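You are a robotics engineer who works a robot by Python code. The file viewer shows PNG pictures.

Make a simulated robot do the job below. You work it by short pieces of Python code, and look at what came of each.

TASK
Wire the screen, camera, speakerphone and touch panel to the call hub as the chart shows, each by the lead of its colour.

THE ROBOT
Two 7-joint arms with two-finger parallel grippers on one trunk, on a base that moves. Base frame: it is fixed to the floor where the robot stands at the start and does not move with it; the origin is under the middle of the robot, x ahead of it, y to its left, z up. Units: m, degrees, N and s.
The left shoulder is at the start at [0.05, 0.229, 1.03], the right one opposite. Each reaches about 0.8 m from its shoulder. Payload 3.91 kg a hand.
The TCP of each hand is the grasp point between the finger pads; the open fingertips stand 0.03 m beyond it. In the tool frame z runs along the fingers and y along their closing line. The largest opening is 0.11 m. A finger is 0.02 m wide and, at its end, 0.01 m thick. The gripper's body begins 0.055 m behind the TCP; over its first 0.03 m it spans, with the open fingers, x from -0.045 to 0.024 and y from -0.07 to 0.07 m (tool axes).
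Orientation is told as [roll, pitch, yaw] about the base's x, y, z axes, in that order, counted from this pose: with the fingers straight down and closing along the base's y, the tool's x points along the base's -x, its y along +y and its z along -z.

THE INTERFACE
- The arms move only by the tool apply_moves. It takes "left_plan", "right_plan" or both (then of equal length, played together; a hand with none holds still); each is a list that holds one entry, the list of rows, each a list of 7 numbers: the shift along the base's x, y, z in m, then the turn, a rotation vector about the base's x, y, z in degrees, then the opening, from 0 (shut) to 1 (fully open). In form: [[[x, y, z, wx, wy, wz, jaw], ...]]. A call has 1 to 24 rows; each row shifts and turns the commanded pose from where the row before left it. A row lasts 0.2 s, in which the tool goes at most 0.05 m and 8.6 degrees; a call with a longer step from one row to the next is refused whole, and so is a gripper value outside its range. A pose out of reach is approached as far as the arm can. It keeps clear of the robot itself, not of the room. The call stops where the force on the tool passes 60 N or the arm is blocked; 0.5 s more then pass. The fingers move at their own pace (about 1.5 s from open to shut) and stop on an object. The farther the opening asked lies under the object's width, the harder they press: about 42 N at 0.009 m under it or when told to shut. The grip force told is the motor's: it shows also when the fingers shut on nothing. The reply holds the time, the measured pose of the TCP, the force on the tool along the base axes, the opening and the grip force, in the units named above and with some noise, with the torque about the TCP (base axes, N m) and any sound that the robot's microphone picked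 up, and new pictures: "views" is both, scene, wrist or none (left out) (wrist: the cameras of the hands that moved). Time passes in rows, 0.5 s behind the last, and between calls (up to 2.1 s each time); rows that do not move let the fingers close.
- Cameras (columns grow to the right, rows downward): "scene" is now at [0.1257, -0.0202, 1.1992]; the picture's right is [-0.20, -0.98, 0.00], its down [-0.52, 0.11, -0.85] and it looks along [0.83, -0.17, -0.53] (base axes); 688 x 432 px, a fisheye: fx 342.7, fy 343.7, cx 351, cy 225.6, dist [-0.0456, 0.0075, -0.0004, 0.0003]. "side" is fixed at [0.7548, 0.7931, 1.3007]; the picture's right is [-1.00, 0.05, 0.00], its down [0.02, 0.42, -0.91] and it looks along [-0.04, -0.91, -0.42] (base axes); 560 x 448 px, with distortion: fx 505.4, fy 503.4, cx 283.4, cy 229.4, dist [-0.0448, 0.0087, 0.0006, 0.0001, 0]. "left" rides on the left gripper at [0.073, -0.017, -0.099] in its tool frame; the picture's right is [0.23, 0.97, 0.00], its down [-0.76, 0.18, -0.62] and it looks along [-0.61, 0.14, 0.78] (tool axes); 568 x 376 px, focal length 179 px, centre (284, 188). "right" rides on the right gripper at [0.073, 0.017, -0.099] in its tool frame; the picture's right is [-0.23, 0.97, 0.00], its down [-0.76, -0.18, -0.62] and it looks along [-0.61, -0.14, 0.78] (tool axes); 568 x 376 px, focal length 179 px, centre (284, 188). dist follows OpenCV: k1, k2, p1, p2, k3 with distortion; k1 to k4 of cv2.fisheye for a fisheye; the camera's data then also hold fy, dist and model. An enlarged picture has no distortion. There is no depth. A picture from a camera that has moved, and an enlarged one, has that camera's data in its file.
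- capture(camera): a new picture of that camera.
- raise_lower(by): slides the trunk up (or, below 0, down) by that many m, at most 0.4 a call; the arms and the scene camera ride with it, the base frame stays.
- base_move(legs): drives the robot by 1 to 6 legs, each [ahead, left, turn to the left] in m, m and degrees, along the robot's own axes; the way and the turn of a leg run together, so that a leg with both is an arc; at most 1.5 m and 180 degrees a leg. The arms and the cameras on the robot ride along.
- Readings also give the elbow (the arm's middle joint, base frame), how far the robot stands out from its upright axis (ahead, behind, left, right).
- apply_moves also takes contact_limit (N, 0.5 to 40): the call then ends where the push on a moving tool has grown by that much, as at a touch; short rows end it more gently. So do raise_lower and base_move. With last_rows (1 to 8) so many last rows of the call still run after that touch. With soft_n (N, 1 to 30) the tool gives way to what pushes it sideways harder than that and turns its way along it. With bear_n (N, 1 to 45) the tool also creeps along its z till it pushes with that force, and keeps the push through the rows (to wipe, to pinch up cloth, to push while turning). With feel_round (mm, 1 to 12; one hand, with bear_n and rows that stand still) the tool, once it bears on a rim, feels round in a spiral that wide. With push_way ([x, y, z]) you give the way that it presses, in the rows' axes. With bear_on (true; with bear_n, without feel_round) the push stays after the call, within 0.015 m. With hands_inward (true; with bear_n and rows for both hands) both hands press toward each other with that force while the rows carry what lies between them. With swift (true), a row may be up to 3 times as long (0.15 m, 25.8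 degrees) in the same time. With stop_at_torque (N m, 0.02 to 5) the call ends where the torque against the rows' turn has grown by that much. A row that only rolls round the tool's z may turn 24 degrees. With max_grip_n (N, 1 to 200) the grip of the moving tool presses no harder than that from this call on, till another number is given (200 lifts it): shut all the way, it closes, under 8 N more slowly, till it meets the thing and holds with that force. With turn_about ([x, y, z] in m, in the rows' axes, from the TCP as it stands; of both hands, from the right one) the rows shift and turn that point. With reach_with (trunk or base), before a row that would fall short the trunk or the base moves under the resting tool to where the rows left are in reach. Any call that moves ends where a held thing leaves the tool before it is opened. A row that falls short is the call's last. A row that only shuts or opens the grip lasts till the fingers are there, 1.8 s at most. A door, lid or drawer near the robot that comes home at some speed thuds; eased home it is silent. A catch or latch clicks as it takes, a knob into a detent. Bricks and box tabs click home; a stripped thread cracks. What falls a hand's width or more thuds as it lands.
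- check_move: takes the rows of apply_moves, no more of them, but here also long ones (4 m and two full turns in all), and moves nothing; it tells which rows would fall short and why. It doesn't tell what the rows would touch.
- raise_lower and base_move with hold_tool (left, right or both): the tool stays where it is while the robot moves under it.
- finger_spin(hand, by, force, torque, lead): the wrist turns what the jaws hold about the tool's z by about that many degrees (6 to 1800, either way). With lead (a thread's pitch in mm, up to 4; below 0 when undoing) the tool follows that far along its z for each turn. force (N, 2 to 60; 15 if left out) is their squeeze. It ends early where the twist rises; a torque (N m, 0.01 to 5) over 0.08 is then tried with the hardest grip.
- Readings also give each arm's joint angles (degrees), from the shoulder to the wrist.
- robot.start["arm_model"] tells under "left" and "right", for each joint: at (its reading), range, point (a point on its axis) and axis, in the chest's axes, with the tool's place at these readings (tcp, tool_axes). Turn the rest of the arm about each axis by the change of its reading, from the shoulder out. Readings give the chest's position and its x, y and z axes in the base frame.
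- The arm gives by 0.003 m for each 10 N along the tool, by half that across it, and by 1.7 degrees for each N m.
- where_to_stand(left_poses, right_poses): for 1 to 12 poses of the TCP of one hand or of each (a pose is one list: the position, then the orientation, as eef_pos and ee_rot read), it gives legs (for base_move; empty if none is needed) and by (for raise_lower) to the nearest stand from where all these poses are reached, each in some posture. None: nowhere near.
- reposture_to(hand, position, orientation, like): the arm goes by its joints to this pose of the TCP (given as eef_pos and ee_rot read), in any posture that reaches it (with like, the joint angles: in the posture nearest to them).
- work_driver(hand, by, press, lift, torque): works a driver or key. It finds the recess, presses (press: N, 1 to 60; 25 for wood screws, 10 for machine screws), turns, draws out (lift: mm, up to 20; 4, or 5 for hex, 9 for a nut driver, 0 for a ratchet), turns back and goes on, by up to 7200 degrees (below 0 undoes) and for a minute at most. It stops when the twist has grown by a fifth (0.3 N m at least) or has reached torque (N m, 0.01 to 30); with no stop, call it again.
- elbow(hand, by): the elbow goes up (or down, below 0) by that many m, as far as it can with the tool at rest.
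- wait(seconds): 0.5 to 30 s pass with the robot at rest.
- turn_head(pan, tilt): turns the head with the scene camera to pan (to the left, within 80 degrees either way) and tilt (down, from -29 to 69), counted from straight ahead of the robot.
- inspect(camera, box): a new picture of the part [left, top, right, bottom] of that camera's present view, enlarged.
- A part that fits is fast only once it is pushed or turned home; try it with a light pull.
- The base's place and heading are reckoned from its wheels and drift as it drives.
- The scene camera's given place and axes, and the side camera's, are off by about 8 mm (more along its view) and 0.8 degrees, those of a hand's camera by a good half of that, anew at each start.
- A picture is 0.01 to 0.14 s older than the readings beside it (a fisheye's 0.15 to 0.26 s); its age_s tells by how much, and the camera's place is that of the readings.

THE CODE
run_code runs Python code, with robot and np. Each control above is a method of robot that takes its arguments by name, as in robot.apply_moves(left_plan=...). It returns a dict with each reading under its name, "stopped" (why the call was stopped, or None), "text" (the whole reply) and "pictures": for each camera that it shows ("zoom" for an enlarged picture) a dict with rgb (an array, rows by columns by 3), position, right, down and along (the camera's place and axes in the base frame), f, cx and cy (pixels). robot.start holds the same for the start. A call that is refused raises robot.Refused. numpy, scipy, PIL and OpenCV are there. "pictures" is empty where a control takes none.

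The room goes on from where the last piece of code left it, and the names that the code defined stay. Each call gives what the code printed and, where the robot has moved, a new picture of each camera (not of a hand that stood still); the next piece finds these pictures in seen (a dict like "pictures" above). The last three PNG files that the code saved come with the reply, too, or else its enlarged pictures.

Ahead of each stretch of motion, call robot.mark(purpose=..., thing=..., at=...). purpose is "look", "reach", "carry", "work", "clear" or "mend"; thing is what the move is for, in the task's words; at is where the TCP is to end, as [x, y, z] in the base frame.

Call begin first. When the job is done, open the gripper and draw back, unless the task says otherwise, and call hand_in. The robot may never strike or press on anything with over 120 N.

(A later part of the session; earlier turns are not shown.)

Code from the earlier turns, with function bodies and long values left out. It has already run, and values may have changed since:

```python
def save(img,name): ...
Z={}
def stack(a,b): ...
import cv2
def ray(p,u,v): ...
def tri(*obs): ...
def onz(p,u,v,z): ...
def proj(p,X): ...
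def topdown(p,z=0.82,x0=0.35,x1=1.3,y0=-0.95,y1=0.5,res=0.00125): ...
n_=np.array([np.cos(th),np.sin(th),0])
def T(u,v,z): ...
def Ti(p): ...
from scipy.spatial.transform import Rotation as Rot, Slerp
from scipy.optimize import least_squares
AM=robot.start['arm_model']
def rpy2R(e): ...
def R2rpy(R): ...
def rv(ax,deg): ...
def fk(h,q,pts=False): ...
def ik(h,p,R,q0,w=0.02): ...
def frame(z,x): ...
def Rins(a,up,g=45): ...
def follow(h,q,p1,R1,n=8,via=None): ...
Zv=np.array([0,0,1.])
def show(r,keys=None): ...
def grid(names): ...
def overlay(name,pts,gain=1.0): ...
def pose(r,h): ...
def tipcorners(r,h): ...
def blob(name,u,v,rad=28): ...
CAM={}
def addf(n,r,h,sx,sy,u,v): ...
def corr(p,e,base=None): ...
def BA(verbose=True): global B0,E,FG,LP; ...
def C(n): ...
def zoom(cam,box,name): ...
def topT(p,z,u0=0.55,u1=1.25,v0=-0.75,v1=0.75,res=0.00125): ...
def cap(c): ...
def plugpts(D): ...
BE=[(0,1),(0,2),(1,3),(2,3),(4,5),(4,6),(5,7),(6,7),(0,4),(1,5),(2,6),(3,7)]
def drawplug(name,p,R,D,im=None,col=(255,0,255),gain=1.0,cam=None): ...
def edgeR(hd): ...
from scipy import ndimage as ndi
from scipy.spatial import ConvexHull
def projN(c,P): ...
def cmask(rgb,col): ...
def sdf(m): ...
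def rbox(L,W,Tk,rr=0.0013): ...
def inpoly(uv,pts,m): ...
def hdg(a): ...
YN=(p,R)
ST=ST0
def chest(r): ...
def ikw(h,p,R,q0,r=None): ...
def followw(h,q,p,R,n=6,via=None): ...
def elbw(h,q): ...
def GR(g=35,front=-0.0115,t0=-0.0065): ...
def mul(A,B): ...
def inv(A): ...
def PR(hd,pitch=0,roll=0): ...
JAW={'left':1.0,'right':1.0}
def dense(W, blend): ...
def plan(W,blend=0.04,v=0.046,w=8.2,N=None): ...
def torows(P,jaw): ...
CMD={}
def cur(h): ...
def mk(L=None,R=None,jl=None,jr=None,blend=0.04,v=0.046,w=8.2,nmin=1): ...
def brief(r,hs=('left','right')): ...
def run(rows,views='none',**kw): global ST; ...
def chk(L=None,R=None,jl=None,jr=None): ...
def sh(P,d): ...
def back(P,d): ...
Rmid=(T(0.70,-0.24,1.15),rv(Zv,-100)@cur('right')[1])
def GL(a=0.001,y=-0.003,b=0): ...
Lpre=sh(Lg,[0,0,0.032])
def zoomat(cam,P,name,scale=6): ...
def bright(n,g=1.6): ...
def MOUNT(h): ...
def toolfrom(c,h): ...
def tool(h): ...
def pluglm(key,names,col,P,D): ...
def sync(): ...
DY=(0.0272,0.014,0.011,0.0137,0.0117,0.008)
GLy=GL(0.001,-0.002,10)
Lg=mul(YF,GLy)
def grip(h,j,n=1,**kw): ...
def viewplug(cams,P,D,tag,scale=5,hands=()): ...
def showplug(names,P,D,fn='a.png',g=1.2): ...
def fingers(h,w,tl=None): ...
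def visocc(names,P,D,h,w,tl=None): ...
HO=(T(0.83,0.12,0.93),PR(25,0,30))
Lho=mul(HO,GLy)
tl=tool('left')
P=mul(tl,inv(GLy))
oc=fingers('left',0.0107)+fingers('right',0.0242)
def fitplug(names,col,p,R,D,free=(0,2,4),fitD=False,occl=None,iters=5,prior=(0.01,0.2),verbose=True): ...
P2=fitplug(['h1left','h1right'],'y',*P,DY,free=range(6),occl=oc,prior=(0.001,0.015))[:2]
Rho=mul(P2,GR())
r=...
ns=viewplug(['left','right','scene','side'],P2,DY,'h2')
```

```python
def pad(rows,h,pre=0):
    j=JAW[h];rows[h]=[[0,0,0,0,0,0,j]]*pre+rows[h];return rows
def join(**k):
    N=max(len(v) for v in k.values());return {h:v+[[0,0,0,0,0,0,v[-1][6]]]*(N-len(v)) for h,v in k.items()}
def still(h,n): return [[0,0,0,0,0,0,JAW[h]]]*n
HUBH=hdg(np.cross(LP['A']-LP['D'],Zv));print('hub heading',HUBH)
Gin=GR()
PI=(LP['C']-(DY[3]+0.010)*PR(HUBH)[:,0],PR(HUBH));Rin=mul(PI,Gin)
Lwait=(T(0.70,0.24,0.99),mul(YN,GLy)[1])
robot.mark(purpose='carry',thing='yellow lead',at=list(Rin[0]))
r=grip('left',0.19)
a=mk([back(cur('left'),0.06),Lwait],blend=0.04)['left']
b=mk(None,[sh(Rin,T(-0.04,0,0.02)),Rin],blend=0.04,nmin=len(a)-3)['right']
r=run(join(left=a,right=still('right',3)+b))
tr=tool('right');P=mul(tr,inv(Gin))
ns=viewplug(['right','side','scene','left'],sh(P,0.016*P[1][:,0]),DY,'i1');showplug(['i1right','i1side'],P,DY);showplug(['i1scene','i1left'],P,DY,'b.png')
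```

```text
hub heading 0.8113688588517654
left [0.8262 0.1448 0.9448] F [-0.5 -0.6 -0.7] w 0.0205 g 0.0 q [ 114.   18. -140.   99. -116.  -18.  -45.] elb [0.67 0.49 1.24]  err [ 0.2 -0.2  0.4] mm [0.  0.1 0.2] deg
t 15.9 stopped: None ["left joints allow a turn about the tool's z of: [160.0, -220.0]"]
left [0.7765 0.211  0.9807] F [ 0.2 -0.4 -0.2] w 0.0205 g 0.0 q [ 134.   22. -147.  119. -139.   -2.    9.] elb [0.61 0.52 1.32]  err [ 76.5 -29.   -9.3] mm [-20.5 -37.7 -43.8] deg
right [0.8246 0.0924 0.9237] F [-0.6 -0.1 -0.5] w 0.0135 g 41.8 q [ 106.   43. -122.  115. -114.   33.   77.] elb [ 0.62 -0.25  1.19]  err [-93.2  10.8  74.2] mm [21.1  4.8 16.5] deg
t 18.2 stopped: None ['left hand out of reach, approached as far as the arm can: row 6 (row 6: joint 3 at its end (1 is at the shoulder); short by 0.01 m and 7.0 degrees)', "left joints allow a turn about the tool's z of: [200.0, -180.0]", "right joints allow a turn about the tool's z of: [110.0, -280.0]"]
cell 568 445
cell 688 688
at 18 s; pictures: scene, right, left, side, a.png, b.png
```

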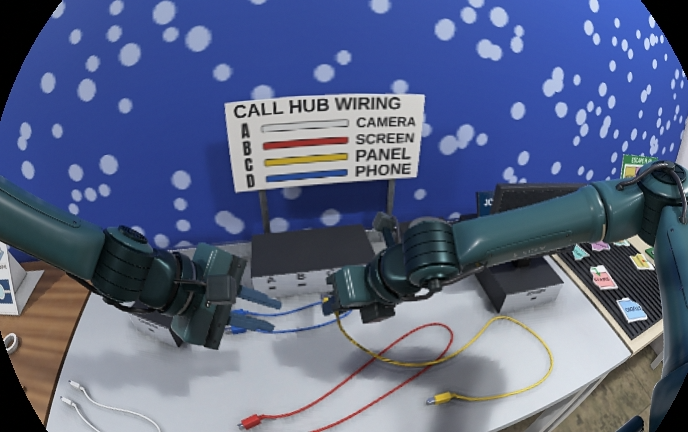

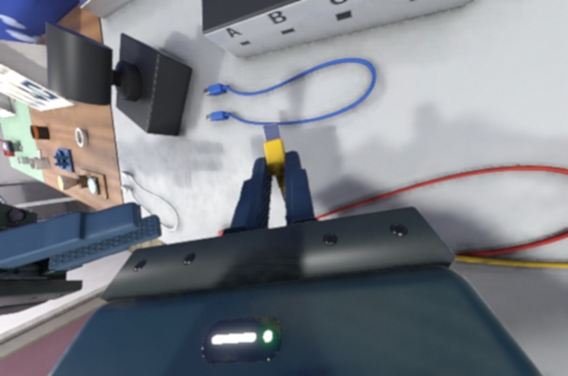

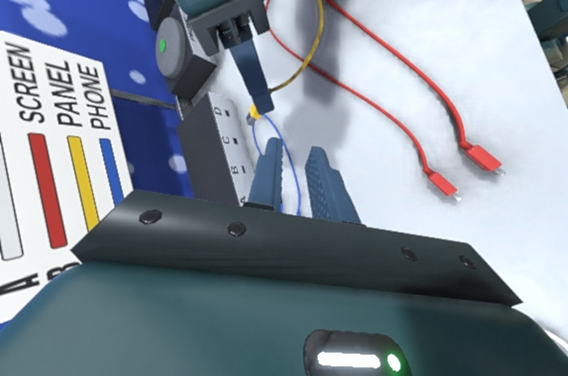

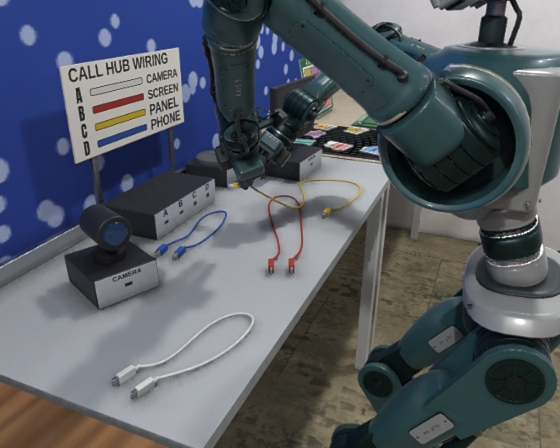

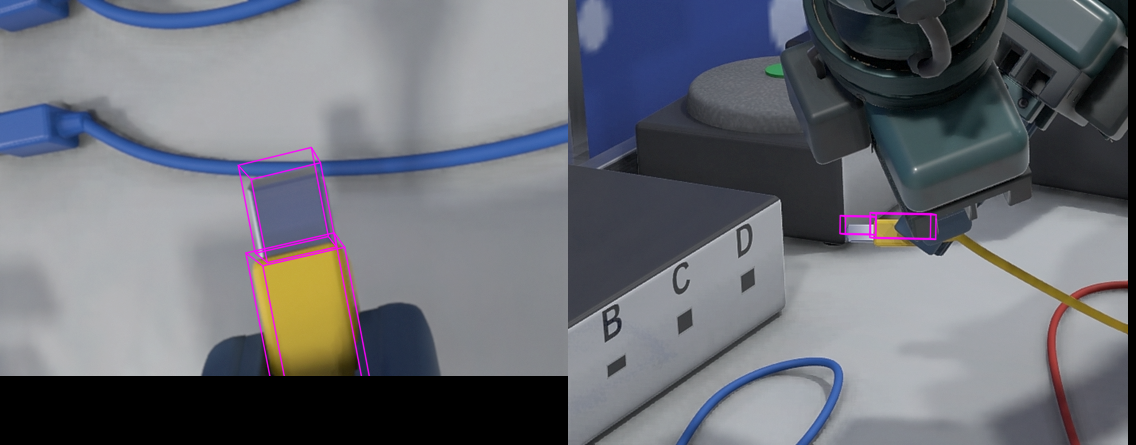

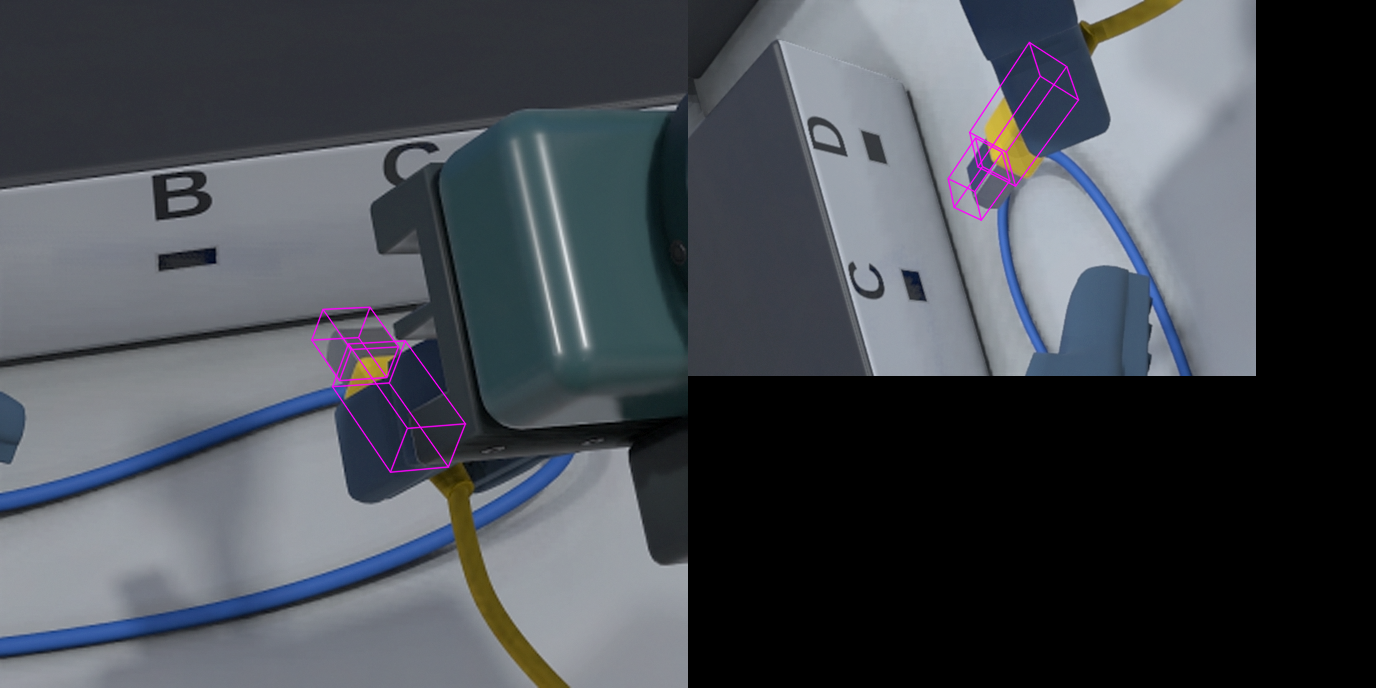

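```python
def drawf(im,n,tl,w,col=(0,255,0)):
    c=C(n)
    for s in(-1,1):
        pts=np.array([tl[0]+tl[1]@np.array([x,s*(w/2+t),z]) for x in(-.01,.01) for t in(0.0008,.0105) for z in(0.03,0.004)]);uv=projN(c,pts)
        for i,j in BE: cv2.line(im,tuple((uv[i]*16).astype(int)),tuple((uv[j]*16).astype(int)),col,1,cv2.LINE_AA,4)
    return im
def showboth(names,P,D,tl,w,fn='a.png',g=1.3):
    for n in names:
        im=np.ascontiguousarray(Z[bright(n,g)]['rgb']);Z['o'+n]=dict(rgb=drawf(drawplug(n,*P,D,im=im),n,tl,w))
    save(grid(['o'+n for n in names]),fn)
print(Ti(tr[0]),Ti(np.array(ST['right_eef_pos'])))
c_,A_=chest(ST);print(ST['chest position'],ST['chest axes'],ST['robot x, y, heading'])
showboth(['i1right','i1side'],P,DY,tr,0.0135);showboth(['i1scene','i1left'],P,DY,tr,0.0135,'b.png')
```

```text
[0.8242 0.0927 0.9259] [0.8246 0.0924 0.9237]
[0.3808, 0.0168, 1.1299] [[0.9062, -0.4228, 0.0], [0.4228, 0.9062, 0.0], [0.0, 0.0, 1.0]] [0.3781, 0.015, -25.2]
cell 568 445
cell 688 688
at 18 s; pictures: a.png, b.png
```

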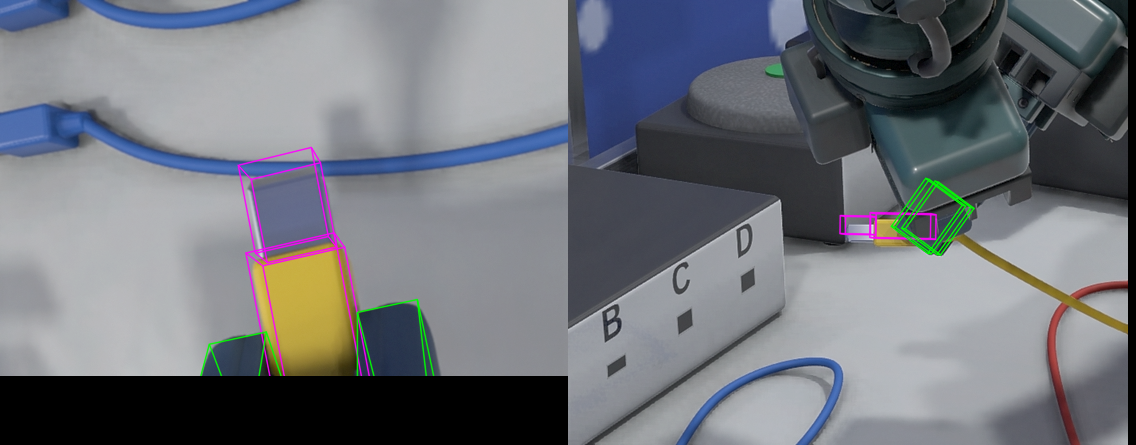

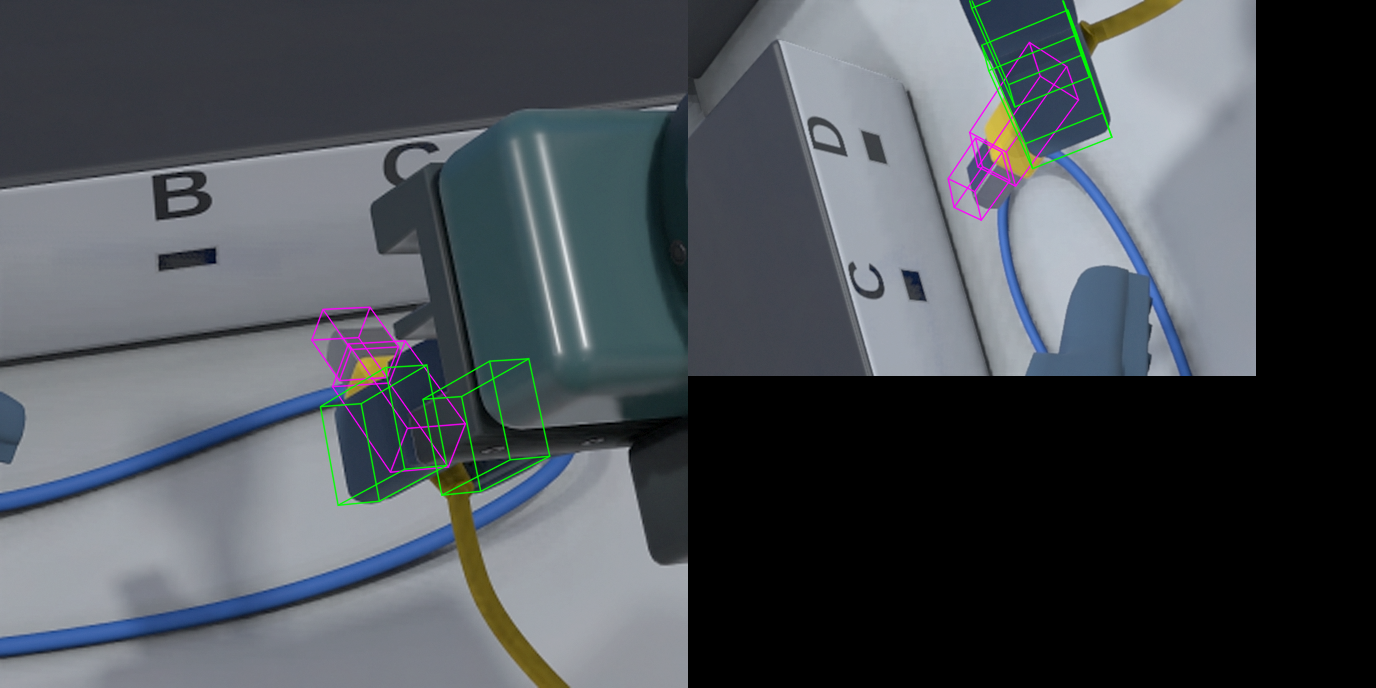

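```python
def jac(h,q):
    m=AM[h];R=np.eye(3);p=np.zeros(3);A=[];Pp=[]
    for i in range(7):
        ax=np.array(m['axis'][i]);ax=ax/np.linalg.norm(ax);pt=np.array(m['point'][i]);A.append(R@ax);Pp.append(R@pt+p)
        a=np.radians(q[i]-m['at'][i]);K=np.array([[0,-ax[2],ax[1]],[ax[2],0,-ax[0]],[-ax[1],ax[0],0]]);Ri=np.eye(3)+np.sin(a)*K+(1-np.cos(a))*K@K
        p=R@(pt-Ri@pt)+p;R=R@Ri
    t=R@np.array(m['tcp'])+p;A=np.array(A)
    return t,R@np.array(m['tool_axes']).T,np.vstack([np.cross(A,t-np.array(Pp)).T,A.T])
def sim(h,q,Ws,Wt=np.ones(7),blend=0.04):
    c,A=np.array(ST['chest position']),rv(Zv,-25.0);q=np.array(q,float);p,R,_=jac(h,q);Dn,_=dense([(A@p+c,A@R)]+Ws,blend);Q=[]
    for pw,Rw in Dn[::2]+[Dn[-1]]:
        pt,Rt=A.T@(pw-c),A.T@Rw
        for k in range(2):
            p,R,J=jac(h,q);e=np.r_[pt-p,Rot.from_matrix(Rt@R.T).as_rotvec()];Jw=J*Wt
            q=q+np.degrees(Wt*(Jw.T@np.linalg.solve(Jw@Jw.T+1e-6*np.eye(6),e)))
        Q.append(q)
    Q=np.array(Q);rg=np.array(AM[h]['range']);return q,np.minimum(Q-rg[:,0],rg[:,1]-Q).min(),Q[:,5].min()
print(sim('left',[113.1,23,-79.1,91.6,-67.1,108.3,-105.5],[sh(Lg,[0,0,0.09]),Lpre])[0].round(),'real 92 -19 -109 67 -80 63 1')
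print(sim('left',[90,-20,-111,67,-82,60,1],[sh(Lg,[0,0,0.05]),Lho])[0].round(),'real 114 18 -140 100 -116 -18 -45')
print(sim('right',[118.9,51.4,-78,108.8,-59.2,115,-113.5],[Rmid])[0].round(),'real 146 75 -116 100 -71 115 -54')
print(sim('right',[146,75,-116,100,-71,115,-54],[back(Rho,.14),back(Rho,.035)])[0].round(),'real 116 53 -125 121 -88 26 51')
def ikz(h,P,ez,q0):
    c,A=np.array(ST['chest position']),rv(Zv,-25.0);p,R=A.T@(P[0]-c),A.T@P[1]
    def f(q):
        a,B,pts=fk(h,q,1);return np.r_[(a-p)*1000,Rot.from_matrix(B@R.T).as_rotvec()*300,(pts[3][2]+c[2]-ez)*300]
    r=least_squares(f,np.array(q0,float));return r.x
for hd,ro in [(25,30),(10,35),(10,45),(15,45),(0,45),(20,40)]:
    H=(T(0.84,0.12,0.93),PR(hd,0,ro));print(hd,ro)
    for ez in (1.0,1.08,1.16):
        print('   ',ez,ikz('left',mul(H,GLy),ez,[75,30,-78,105,-95,50,-98]).round(),ikz('right',mul(H,GR()),ez+0.04,[70,45,-80,120,-120,60,70]).round())
```

```text
[  91.  -19. -107.   67.  -83.   64.    2.] real 92 -19 -109 67 -80 63 1
[ 115.   16. -143.   99. -110.  -20.  -49.] real 114 18 -140 100 -116 -18 -45
[123.  76. -89. 100. -75. 121. -52.] real 146 75 -116 100 -71 115 -54
[ 119.   51. -130.  121.  -84.   22.   49.] real 116 53 -125 121 -88 26 51
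25 30
    1.0 [  60.   30.  -68.   97.  -91.   42. -111.] [  63.   50.  -67.  115. -106.   54.   46.]
    1.08 [  80.   33.  -93.   97.  -73.   25. -115.] [ 88.  52. -97. 115. -99.  38.  51.]
    1.16 [  98.   29. -118.   97.  -24.   12. -151.] [ 111.   46. -125.  115.  -92.   22.   54.]
10 35
    1.0 [  62.   23.  -61.   83.  -79.   61. -131.] [  63.   50.  -71.  121. -123.   52.   75.]
    1.08 [  80.   27.  -89.   83.  -55.   45. -140.] [  88.   51. -100.  121. -123.   39.   87.]
    1.16 [  98.   24. -116.   83.  -20.   35. -161.] [ 111.   45. -126.  121. -130.   25.  106.]
10 45
    1.0 [  62.   17.  -56.   81.  -90.   74. -123.] [  61.   54.  -72.  120. -118.   40.   73.]
    1.08 [  80.   24.  -83.   81.  -68.   56. -127.] [  89.   54. -104.  120. -122.   25.   88.]
    1.16 [  97.   22. -110.   81.  -40.   42. -140.] [ 112.   47. -132.  120. -148.   13.  126.]
15 45
    1.0 [  62.   19.  -58.   85.  -93.   70. -116.] [  61.   54.  -71.  117. -107.   39.   60.]
    1.08 [  80.   25.  -84.   85.  -73.   52. -119.] [  88.   55. -103.  117. -105.   23.   69.]
    1.16 [  97.   23. -109.   85.  -47.   38. -131.] [ 112.   47. -132.  117. -120.    7.   94.]
0 45
    1.0 [  63.   12.  -52.   73.  -88.   83. -136.] [  63.   52.  -75.  125. -137.   46.   97.]
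    1.08 [  80.   19.  -83.   73.  -61.   65. -141.] [  89.   52. -105.  125. -144.   35.  116.]
    1.16 [  97.   17. -111.   73.  -31.   52. -155.] [ 111.   44. -130.  125. -161.   27.  146.]
20 40
    1.0 [  62.   24.  -62.   91.  -93.   60. -112.] [  62.   53.  -69.  116. -103.   44.   51.]
    1.08 [  80.   29.  -87.   91.  -74.   42. -114.] [  88.   54. -101.  116.  -96.   28.   56.]
    1.16 [  98.   26. -112.   91.  -47.   28. -129.] [ 112.   47. -130.  116.  -88.   11.   58.]
at 18 s; pictures: none, as the robot has not moved
```

```python
def adv(P,rows):
    p,R=P
    for x in rows: p=p+np.array(x[:3]);R=Rot.from_rotvec(np.radians(x[3:6])).as_matrix()@R
    return p,R
CMD['right']=adv(Rho,b[:3]);print(Ti(CMD['right'][0]),Ti(tr[0]),np.degrees(Rot.from_matrix(tr[1]@CMD['right'][1].T).as_rotvec()))
CMD['left']=tool('left')
def ok(rows):
    N=len(next(iter(rows.values())));k=int(np.ceil(N/24));a={}
    for h,v in rows.items():
        P=[adv(cur(h),v[:i]) for i in list(range(0,N,k))+[N]];a[h+'_plan']=[torows(P,v[-1][6])]
    t=robot.check_move(**a)['text']
    if 'every row' not in t: print('CHECK:',t);return False
    return True
def go(rows,**kw):
    if not ok(rows): raise RuntimeError('not in reach')
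    return run(rows,**kw)
Gin=GR(35,-0.0115,-0.0045)
Rin=mul(PI,Gin)
robot.mark(purpose='carry',thing='yellow lead',at=list(Rin[0]))
r=go(mk(None,[sh(Rin,T(-0.03,0,0.012)),Rin],blend=0.03))
tr=tool('right');P=mul(tr,inv(Gin))
ns=viewplug(['right','side','scene','left'],sh(P,0.02*P[1][:,0]),DY,'i2',6)
def sockpts(S,R,w,h): return np.array([S+R@np.array([0,y,z]) for y,z in((-w/2,-h/2),(w/2,-h/2),(w/2,h/2),(-w/2,h/2))])
def showins(names,P,D,S,R,fn='a.png',g=1.2,up=1,wire=True):
    for n in names:
        im=np.ascontiguousarray(Z[bright(n,g)]['rgb'])
        if wire:
            im=drawplug(n,*P,D,im=im)
            cv2.polylines(im,[(projN(C(n),sockpts(S,R,D[4]+.001,D[5]+.001))*16).astype(np.int32)],True,(0,255,0),1,cv2.LINE_AA,4)
        Z['o'+n]=dict(rgb=im)
    save(grid(['o'+n for n in names]),fn)
showins(['i2right','i2side','i2left'],P,DY,LP['C'],PR(HUBH));showins(['i2right','i2side','i2left'],P,DY,LP['C'],PR(HUBH),'b.png',wire=False);showins(['i2scene'],P,DY,LP['C'],PR(HUBH),'c.png')
```

```text
[0.8244 0.0922 0.9233] [0.8242 0.0927 0.9259] [-0.0625 -0.0795  0.0377]
right [0.9158 0.0806 0.8522] F [ 0.2 -0.5 -0.6] w 0.0135 g 41.7 q [  98.   22. -124.   92. -125.   51.   90.] elb [ 0.68 -0.15  1.16]  err [-1.9 -1.   0.7] mm [ 0.1 -0.4  0. ] deg
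t 19.9 stopped: None ["right joints allow a turn about the tool's z of: [130.0, -270.0]"]
cell 568 445
cell 568 445
cell 688 688
at 20 s; pictures: scene, right, side, a.png, b.png, c.png
```

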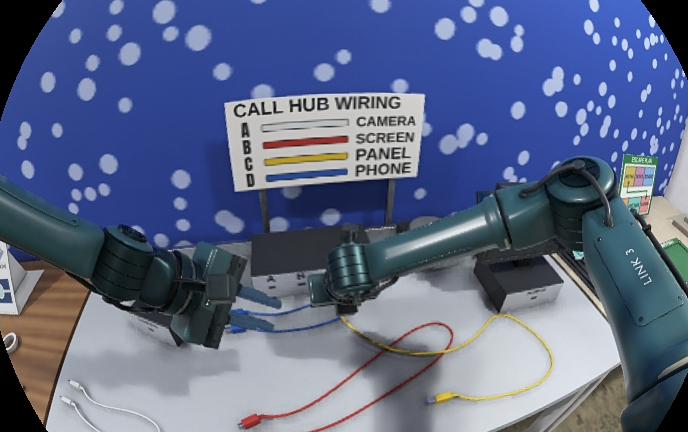

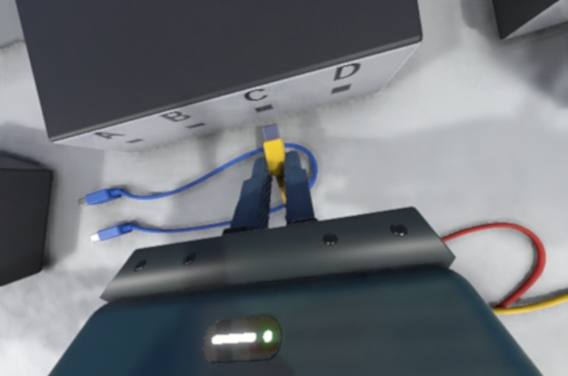

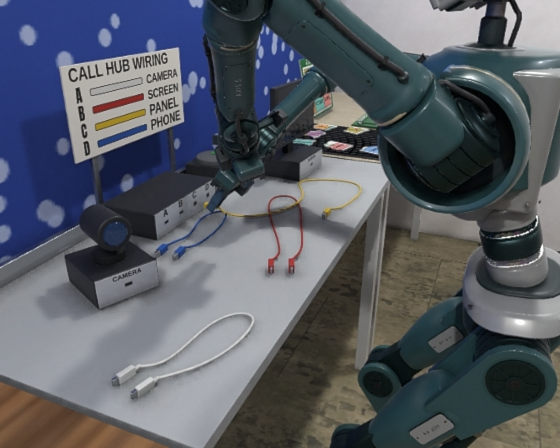

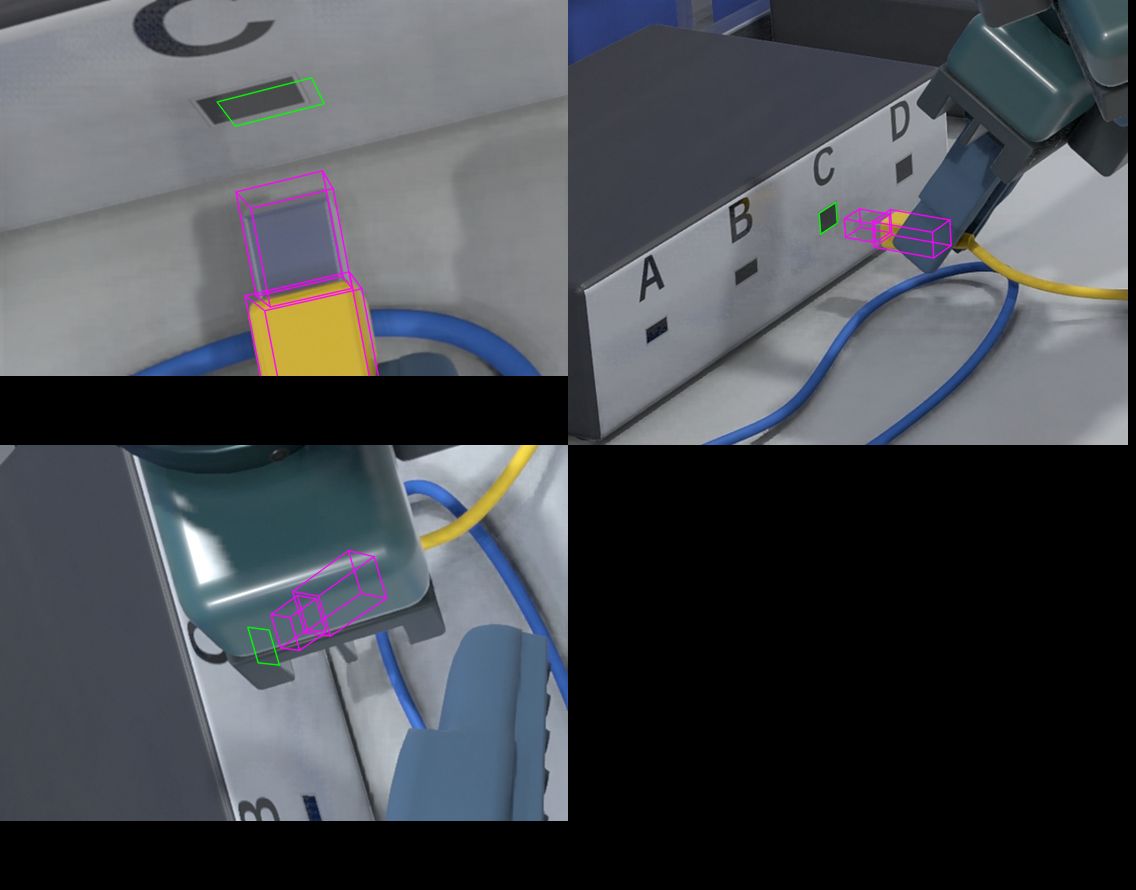

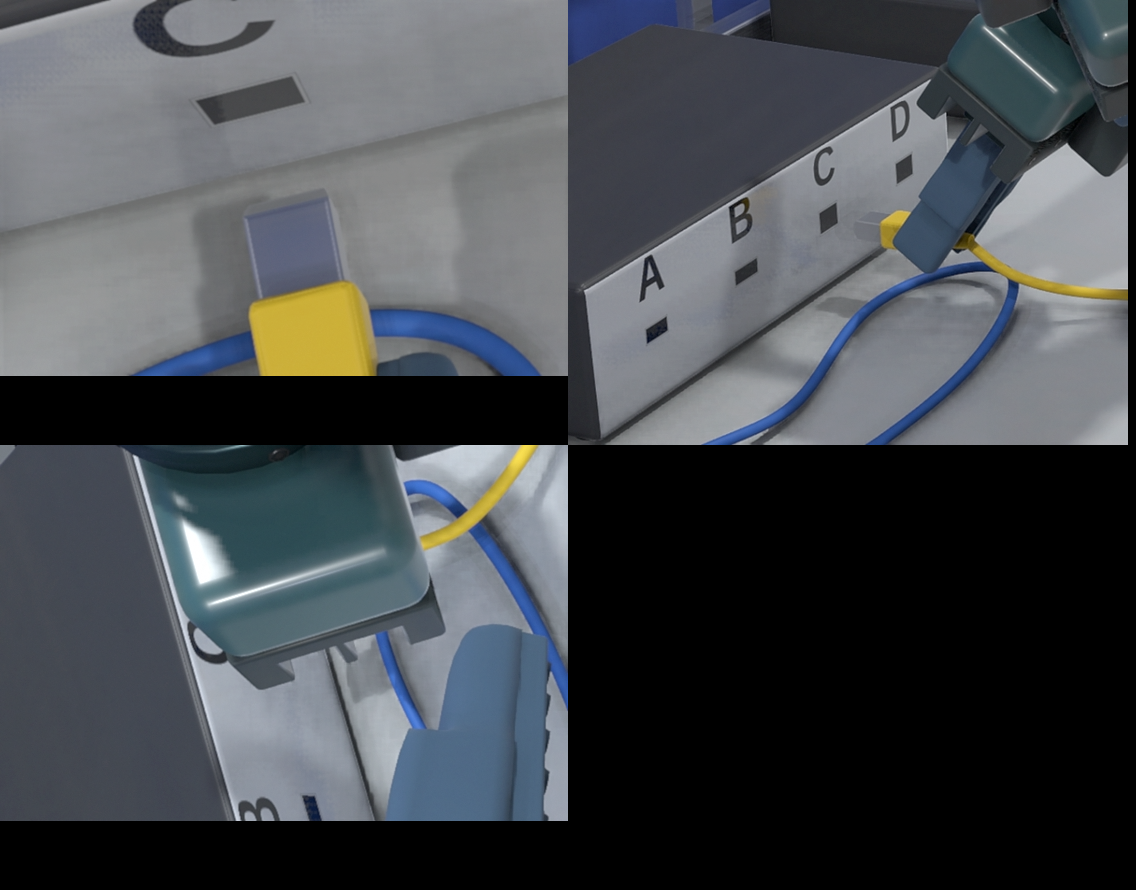

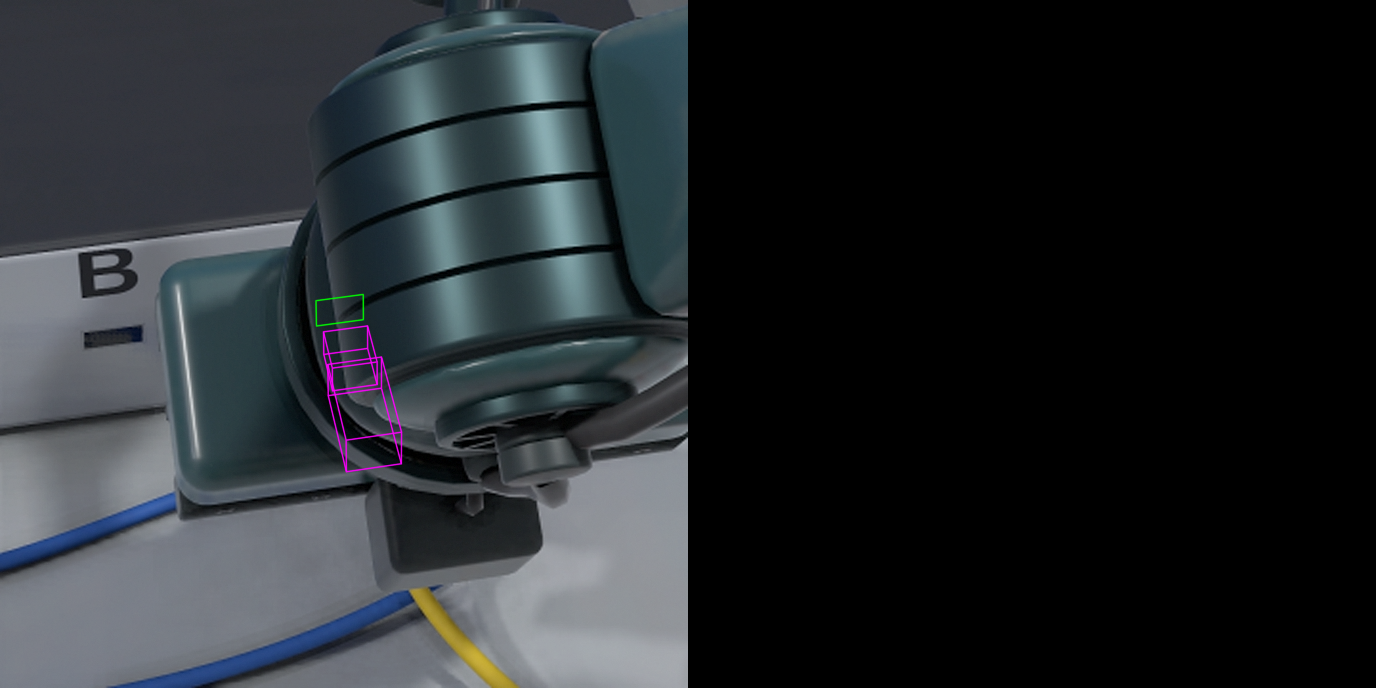

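```python
LOC={}
def C(n):
    c,s=CAM[n];q=corr(Z[n],E[c],B0 if s==0 else None)
    if n in LOC: q['position']=q['position']+LOC[n]
    return q
def blob2(name,u,v,rad=70):
    g=cv2.GaussianBlur(cv2.cvtColor(Z[name]['rgb'],cv2.COLOR_RGB2GRAY),(3,3),0).astype(float)
    u0,v0=int(round(u)),int(round(v));a=max(v0-rad,0);b=max(u0-rad,0);w=g[a:v0+rad,b:u0+rad]
    thr=(g[v0-1:v0+2,u0-1:u0+2].mean()+np.percentile(w,65))/2
    m=cv2.morphologyEx((w<thr).astype(np.uint8),cv2.MORPH_OPEN,np.ones((3,3),np.uint8));n,lab=cv2.connectedComponents(m)
    ys,xs=np.nonzero(ndi.binary_fill_holes(lab==lab[v0-a,u0-b]));print(name,'blob',len(xs),round(xs.mean()+b,1),round(ys.mean()+a,1));return xs.mean()+b,ys.mean()+a
def tie(main,others):
    # socket position from the hand camera's ray; other cameras are shifted to agree
    for n,u,v in others: LOC.pop(n,None)
    S,e=tri(*[(C(n),u,v) for n,u,v in [main]+others]);o,d=ray(C(main[0]),*main[1:]);S=o+d*((S-o)@d)
    for n,u,v in others:
        o,d=ray(C(n),u,v);LOC[n]=(S-o)-d*((S-o)@d)
    print('socket',Ti(S),'shifts',[(LOC[n]*1000).round(1) for n,_,_ in others]);return S
def crop(n,uv,k=4,w=568,h=376,im=None):
    im=Z[n]['rgb'] if im is None else im
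    M=np.array([[k,0,w/2-k*uv[0]],[0,k,h/2-k*uv[1]]],float);return cv2.warpAffine(im,M,(w,h),flags=cv2.INTER_CUBIC),M
def cropcam(n,Pc,k=4,g=1.3):
    c=dict(C(n));uv=proj(c,Pc);im,M=crop(n,uv,k);c['rgb']=np.clip(255*(im/255.)**(1/g),0,255).astype(np.uint8);c['f']*=k;c['cx']=c['cx']*k+M[0,2];c['cy']=c['cy']*k+M[1,2];return c
def showfine(specs,P,D,S,R,fn='a.png'):
    names=[]
    for n,k in specs:
        c=cropcam(n,(P[0]+S)/2-0.003*P[1][:,0],k);Z['u'+n]=dict(rgb=c['rgb'].copy());im=drawplug(n,*P,D,im=c['rgb'].copy(),cam=c)
        cv2.polylines(im,[(projN(c,sockpts(S,R,D[4]+.001,D[5]+.001))*16).astype(np.int32)],True,(0,255,0),1,cv2.LINE_AA,4)
        Z['o'+n]=dict(rgb=im);names+=['o'+n,'u'+n]
    save(grid(names),fn)
S=tie(('i2right',*blob2('i2right',252,101)),[('i2side',*blob2('i2side',260,218,25))])
DY=(0.026,0.0138,0.0108,0.012,0.0117,0.008)
Pf=fitplug(['i2right','i2side'],'y',*P,DY,free=range(6),occl=fingers('right',0.0135,tr),prior=(0.003,0.0005,0.003,0.005,0.02,0.005))[:2]
Rs=PR(HUBH)
print('plug in socket frame',(Rs.T@(Pf[0]-S)*1000).round(2),np.degrees(Rot.from_matrix(Rs.T@Pf[1]).as_rotvec()).round(2))
showfine([('i2right',1),('i2side',4)],Pf,DY,S,Rs)
```

```text
i2right blob 2748 250.9 100.4
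i2side blob 365 260.1 217.7
socket [0.9785 0.0848 0.8331] shifts [array([ 1.6, -0.1,  0.7])]
fit median mm 0.1 n [53, 20] d [-0.9   0.01  0.82] [0.   0.14 0.01] 
plug in socket frame [-26.39  -1.99  -0.98] [ 0.04 -0.05  0.09]
cell 568 376
at 20 s; pictures: a.png
```

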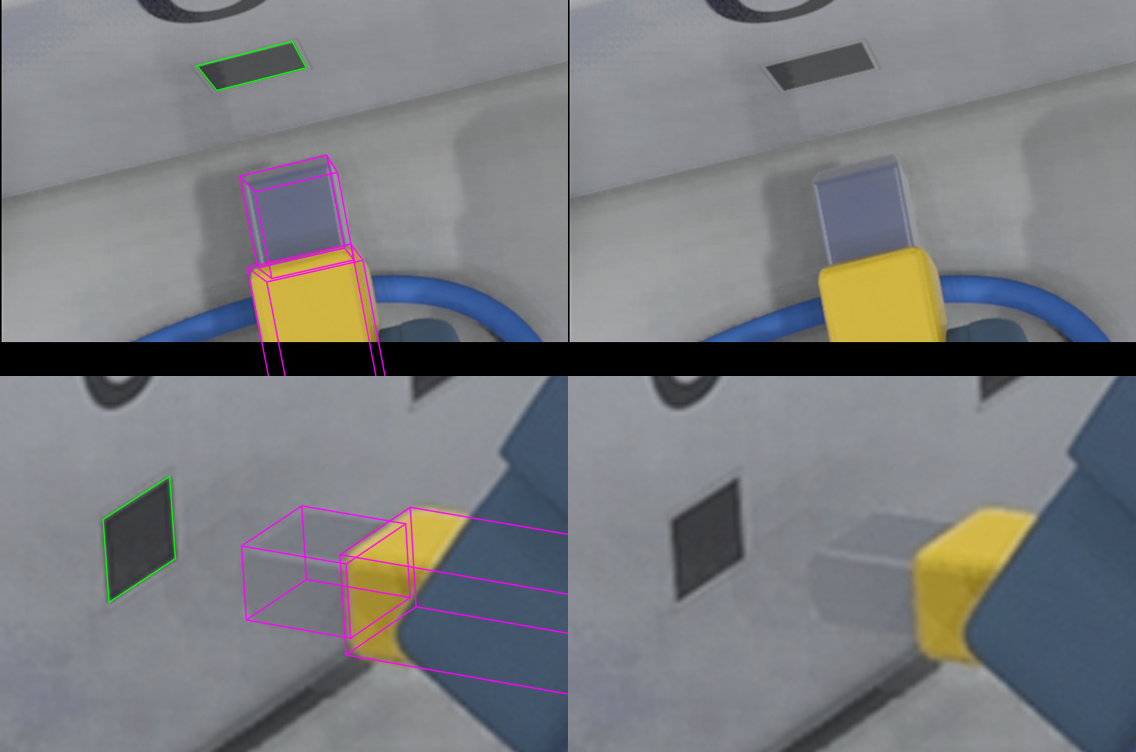

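```python
def insrows(Pf,S,Rs,D,extra=0.0025,step=0.002):
    d=Rs.T@(Pf[0]-S);a=Rs[:,0];gap=-d[0]-D[3];first=max(gap-0.004,0.001)
    lat=-Rs[:,1]*d[1]-Rs[:,2]*d[2];rows=[]
    for fa,fl in((0.3,0.5),(0.4,0.4),(0.3,0.1)): rows.append(list(a*first*fa+lat*fl)+[0,0,0,0.0])
    rest=-d[0]-first+extra;n=int(np.ceil(rest/step));rows+=[list(a*rest/n)+[0,0,0,0.0]]*n
    return [[float(x) for x in r_] for r_ in rows]
rows={'right':insrows(Pf,S,Rs,DY)};start=cur('right')
robot.mark(purpose='work',thing='yellow lead',at=list(adv(start,rows['right'])[0]))
r=go(rows,contact_limit=14)
print('moved',Rs.T@(np.array(r['right_eef_pos'])-start[0])*1000,r['right_moment'])
def lookin(tag,S,cams=('right','side'),ks=(1,4)):
    names=[]
    for c,k in zip(cams,ks):
        n=tag+c;zoomat(c,S,n,6);Z['u'+n]=dict(rgb=cropcam(n,S,k)['rgb']);names.append('u'+n)
    save(grid(names),'a.png')
lookin('i3',S)
```

```text
right [0.9429 0.0833 0.8538] F [-8.3 -0.7  0. ] w 0.0135 g 42.1 q [  97.   20. -123.   84. -120.   49.   83.] elb [ 0.68 -0.14  1.15]  err [-3.7 -0.7  1.3] mm [0.2 0.3 0.4] deg
t 22.8 stopped: None ["right joints allow a turn about the tool's z of: [130.0, -260.0]", 'heard: snap']
moved [25.1435  1.3895  2.2527] [0.06, 0.17, 0.05]
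cell 568 376
at 23 s; pictures: scene, right, side, a.png
```

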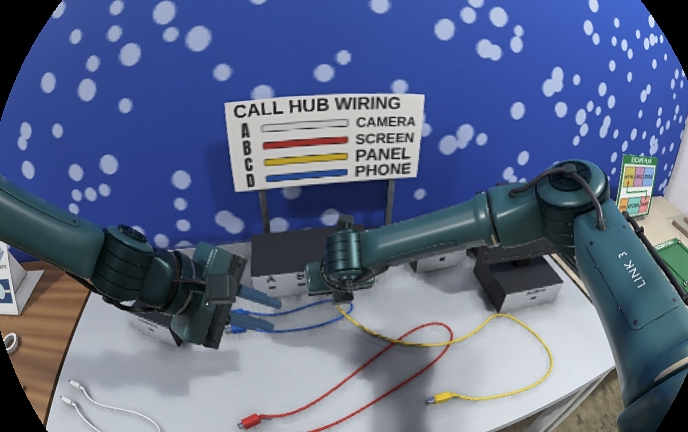

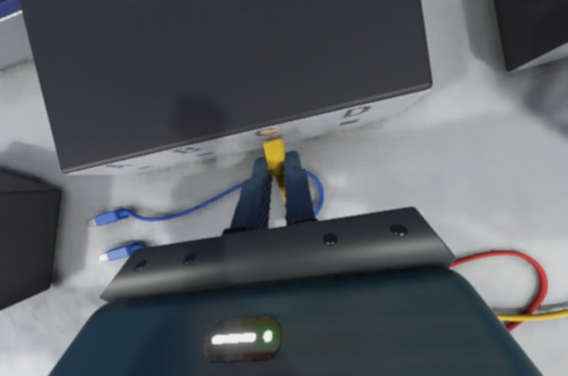

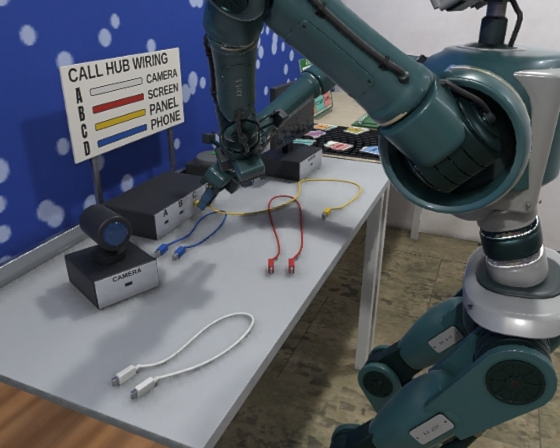

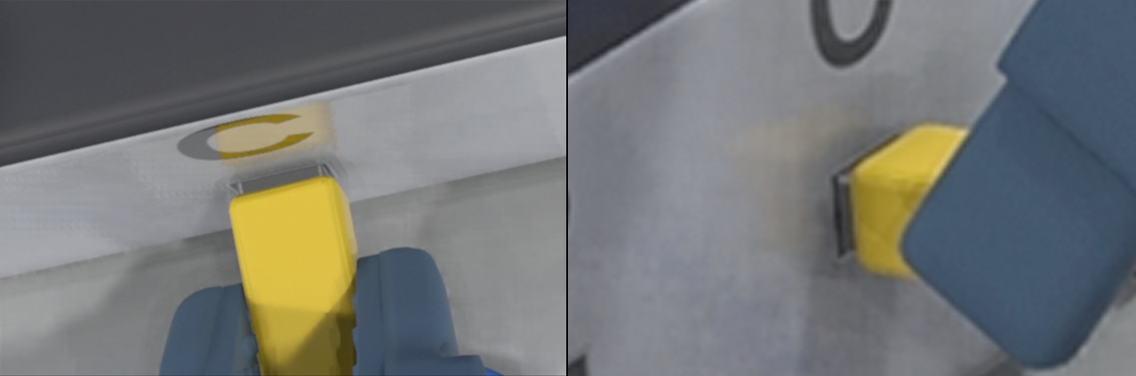

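```python
def axial(h,a,ds,j=0.0): return {h:[[float(x) for x in a*d]+[0,0,0,j] for d in ds]}
robot.mark(purpose='work',thing='yellow lead',at=list(cur('right')[0]-0.005*Rs[:,0]))
r=run(axial('right',Rs[:,0],[-0.002,-0.002,-0.0012,0,0]))
lookin('i4',S)
```

```text
right [0.9427 0.0832 0.8534] F [ 2.8  2.8 -0.2] w 0.0135 g 42.2 q [  97.   20. -123.   85. -121.   49.   84.] elb [ 0.69 -0.14  1.15]  err [ 1.3 -0.7  0.9] mm [ 0.2 -0.2  0.3] deg
t 23.9 stopped: None ["right joints allow a turn about the tool's z of: [130.0, -270.0]"]
cell 568 376
at 24 s; pictures: scene, side, a.png
```

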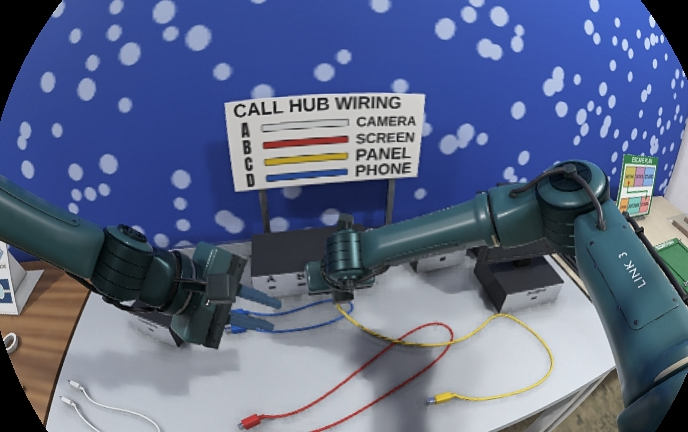

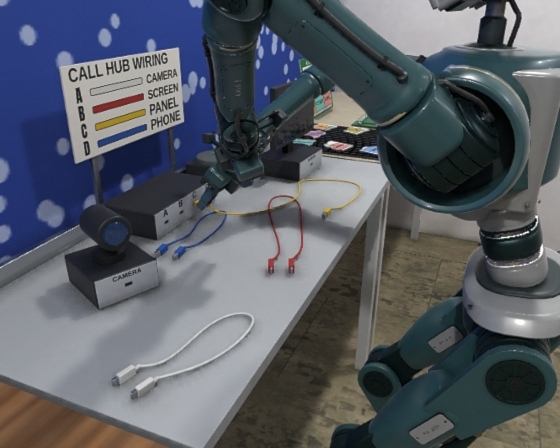

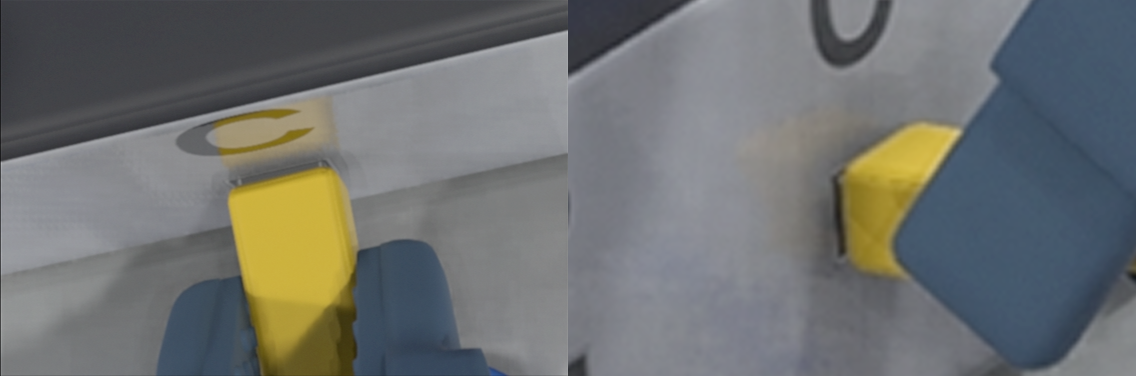

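```python
zt=0.80
save(np.vstack([topT(cap('scene'),zt+0.002,v0=-0.7,v1=0.3,res=0.001),topT(cap('side'),zt+0.002,v0=-0.7,v1=0.3,res=0.001)]),'a.png')
for k in('dTL','dTR','dBL','dBR','sFL','sFRt','sFLt','screen'): print(k,Ti(LP[k]))
print('panel sock',Ti(onz(C('l2'),88,155,0.8315)))
print('screen back L',Ti(onz(C('disp'),215,385,0.802)),Ti(onz(C('s1'),59,384,0.802)),Ti(onz(C('l2'),298,131,0.802)))
print('disp back TL',Ti(onz(C('s1'),135,128,1.0675)),Ti(onz(C('s1'),148,141,1.066)))
print('corner',Ti(onz(C('s5'),365,478,zt)),'edge',Ti(onz(C('s5'),50,213,zt)))
```

```text
dTL [ 0.8935 -0.1967  1.0665]
dTR [ 0.8749 -0.4597  1.0699]
dBL [ 0.892  -0.1943  0.9008]
dBR [ 0.8743 -0.4614  0.9014]
sFL [ 0.8358 -0.2444  0.8029]
sFRt [ 0.8262 -0.4068  0.8594]
sFLt [ 0.8346 -0.241   0.8589]
screen [ 0.8295 -0.3255  0.8321]
panel sock [ 1.0051 -0.3637  0.8315]
screen back L [ 0.9763 -0.2573  0.802 ] [ 0.9713 -0.2499  0.802 ] [ 0.9739 -0.2524  0.802 ]
disp back TL [ 0.9076 -0.1972  1.0675] [ 0.8931 -0.1967  1.066 ]
corner [ 0.6063 -0.5116  0.8   ] edge [ 0.9801 -0.5171  0.8   ]
at 24 s; pictures: a.png
```

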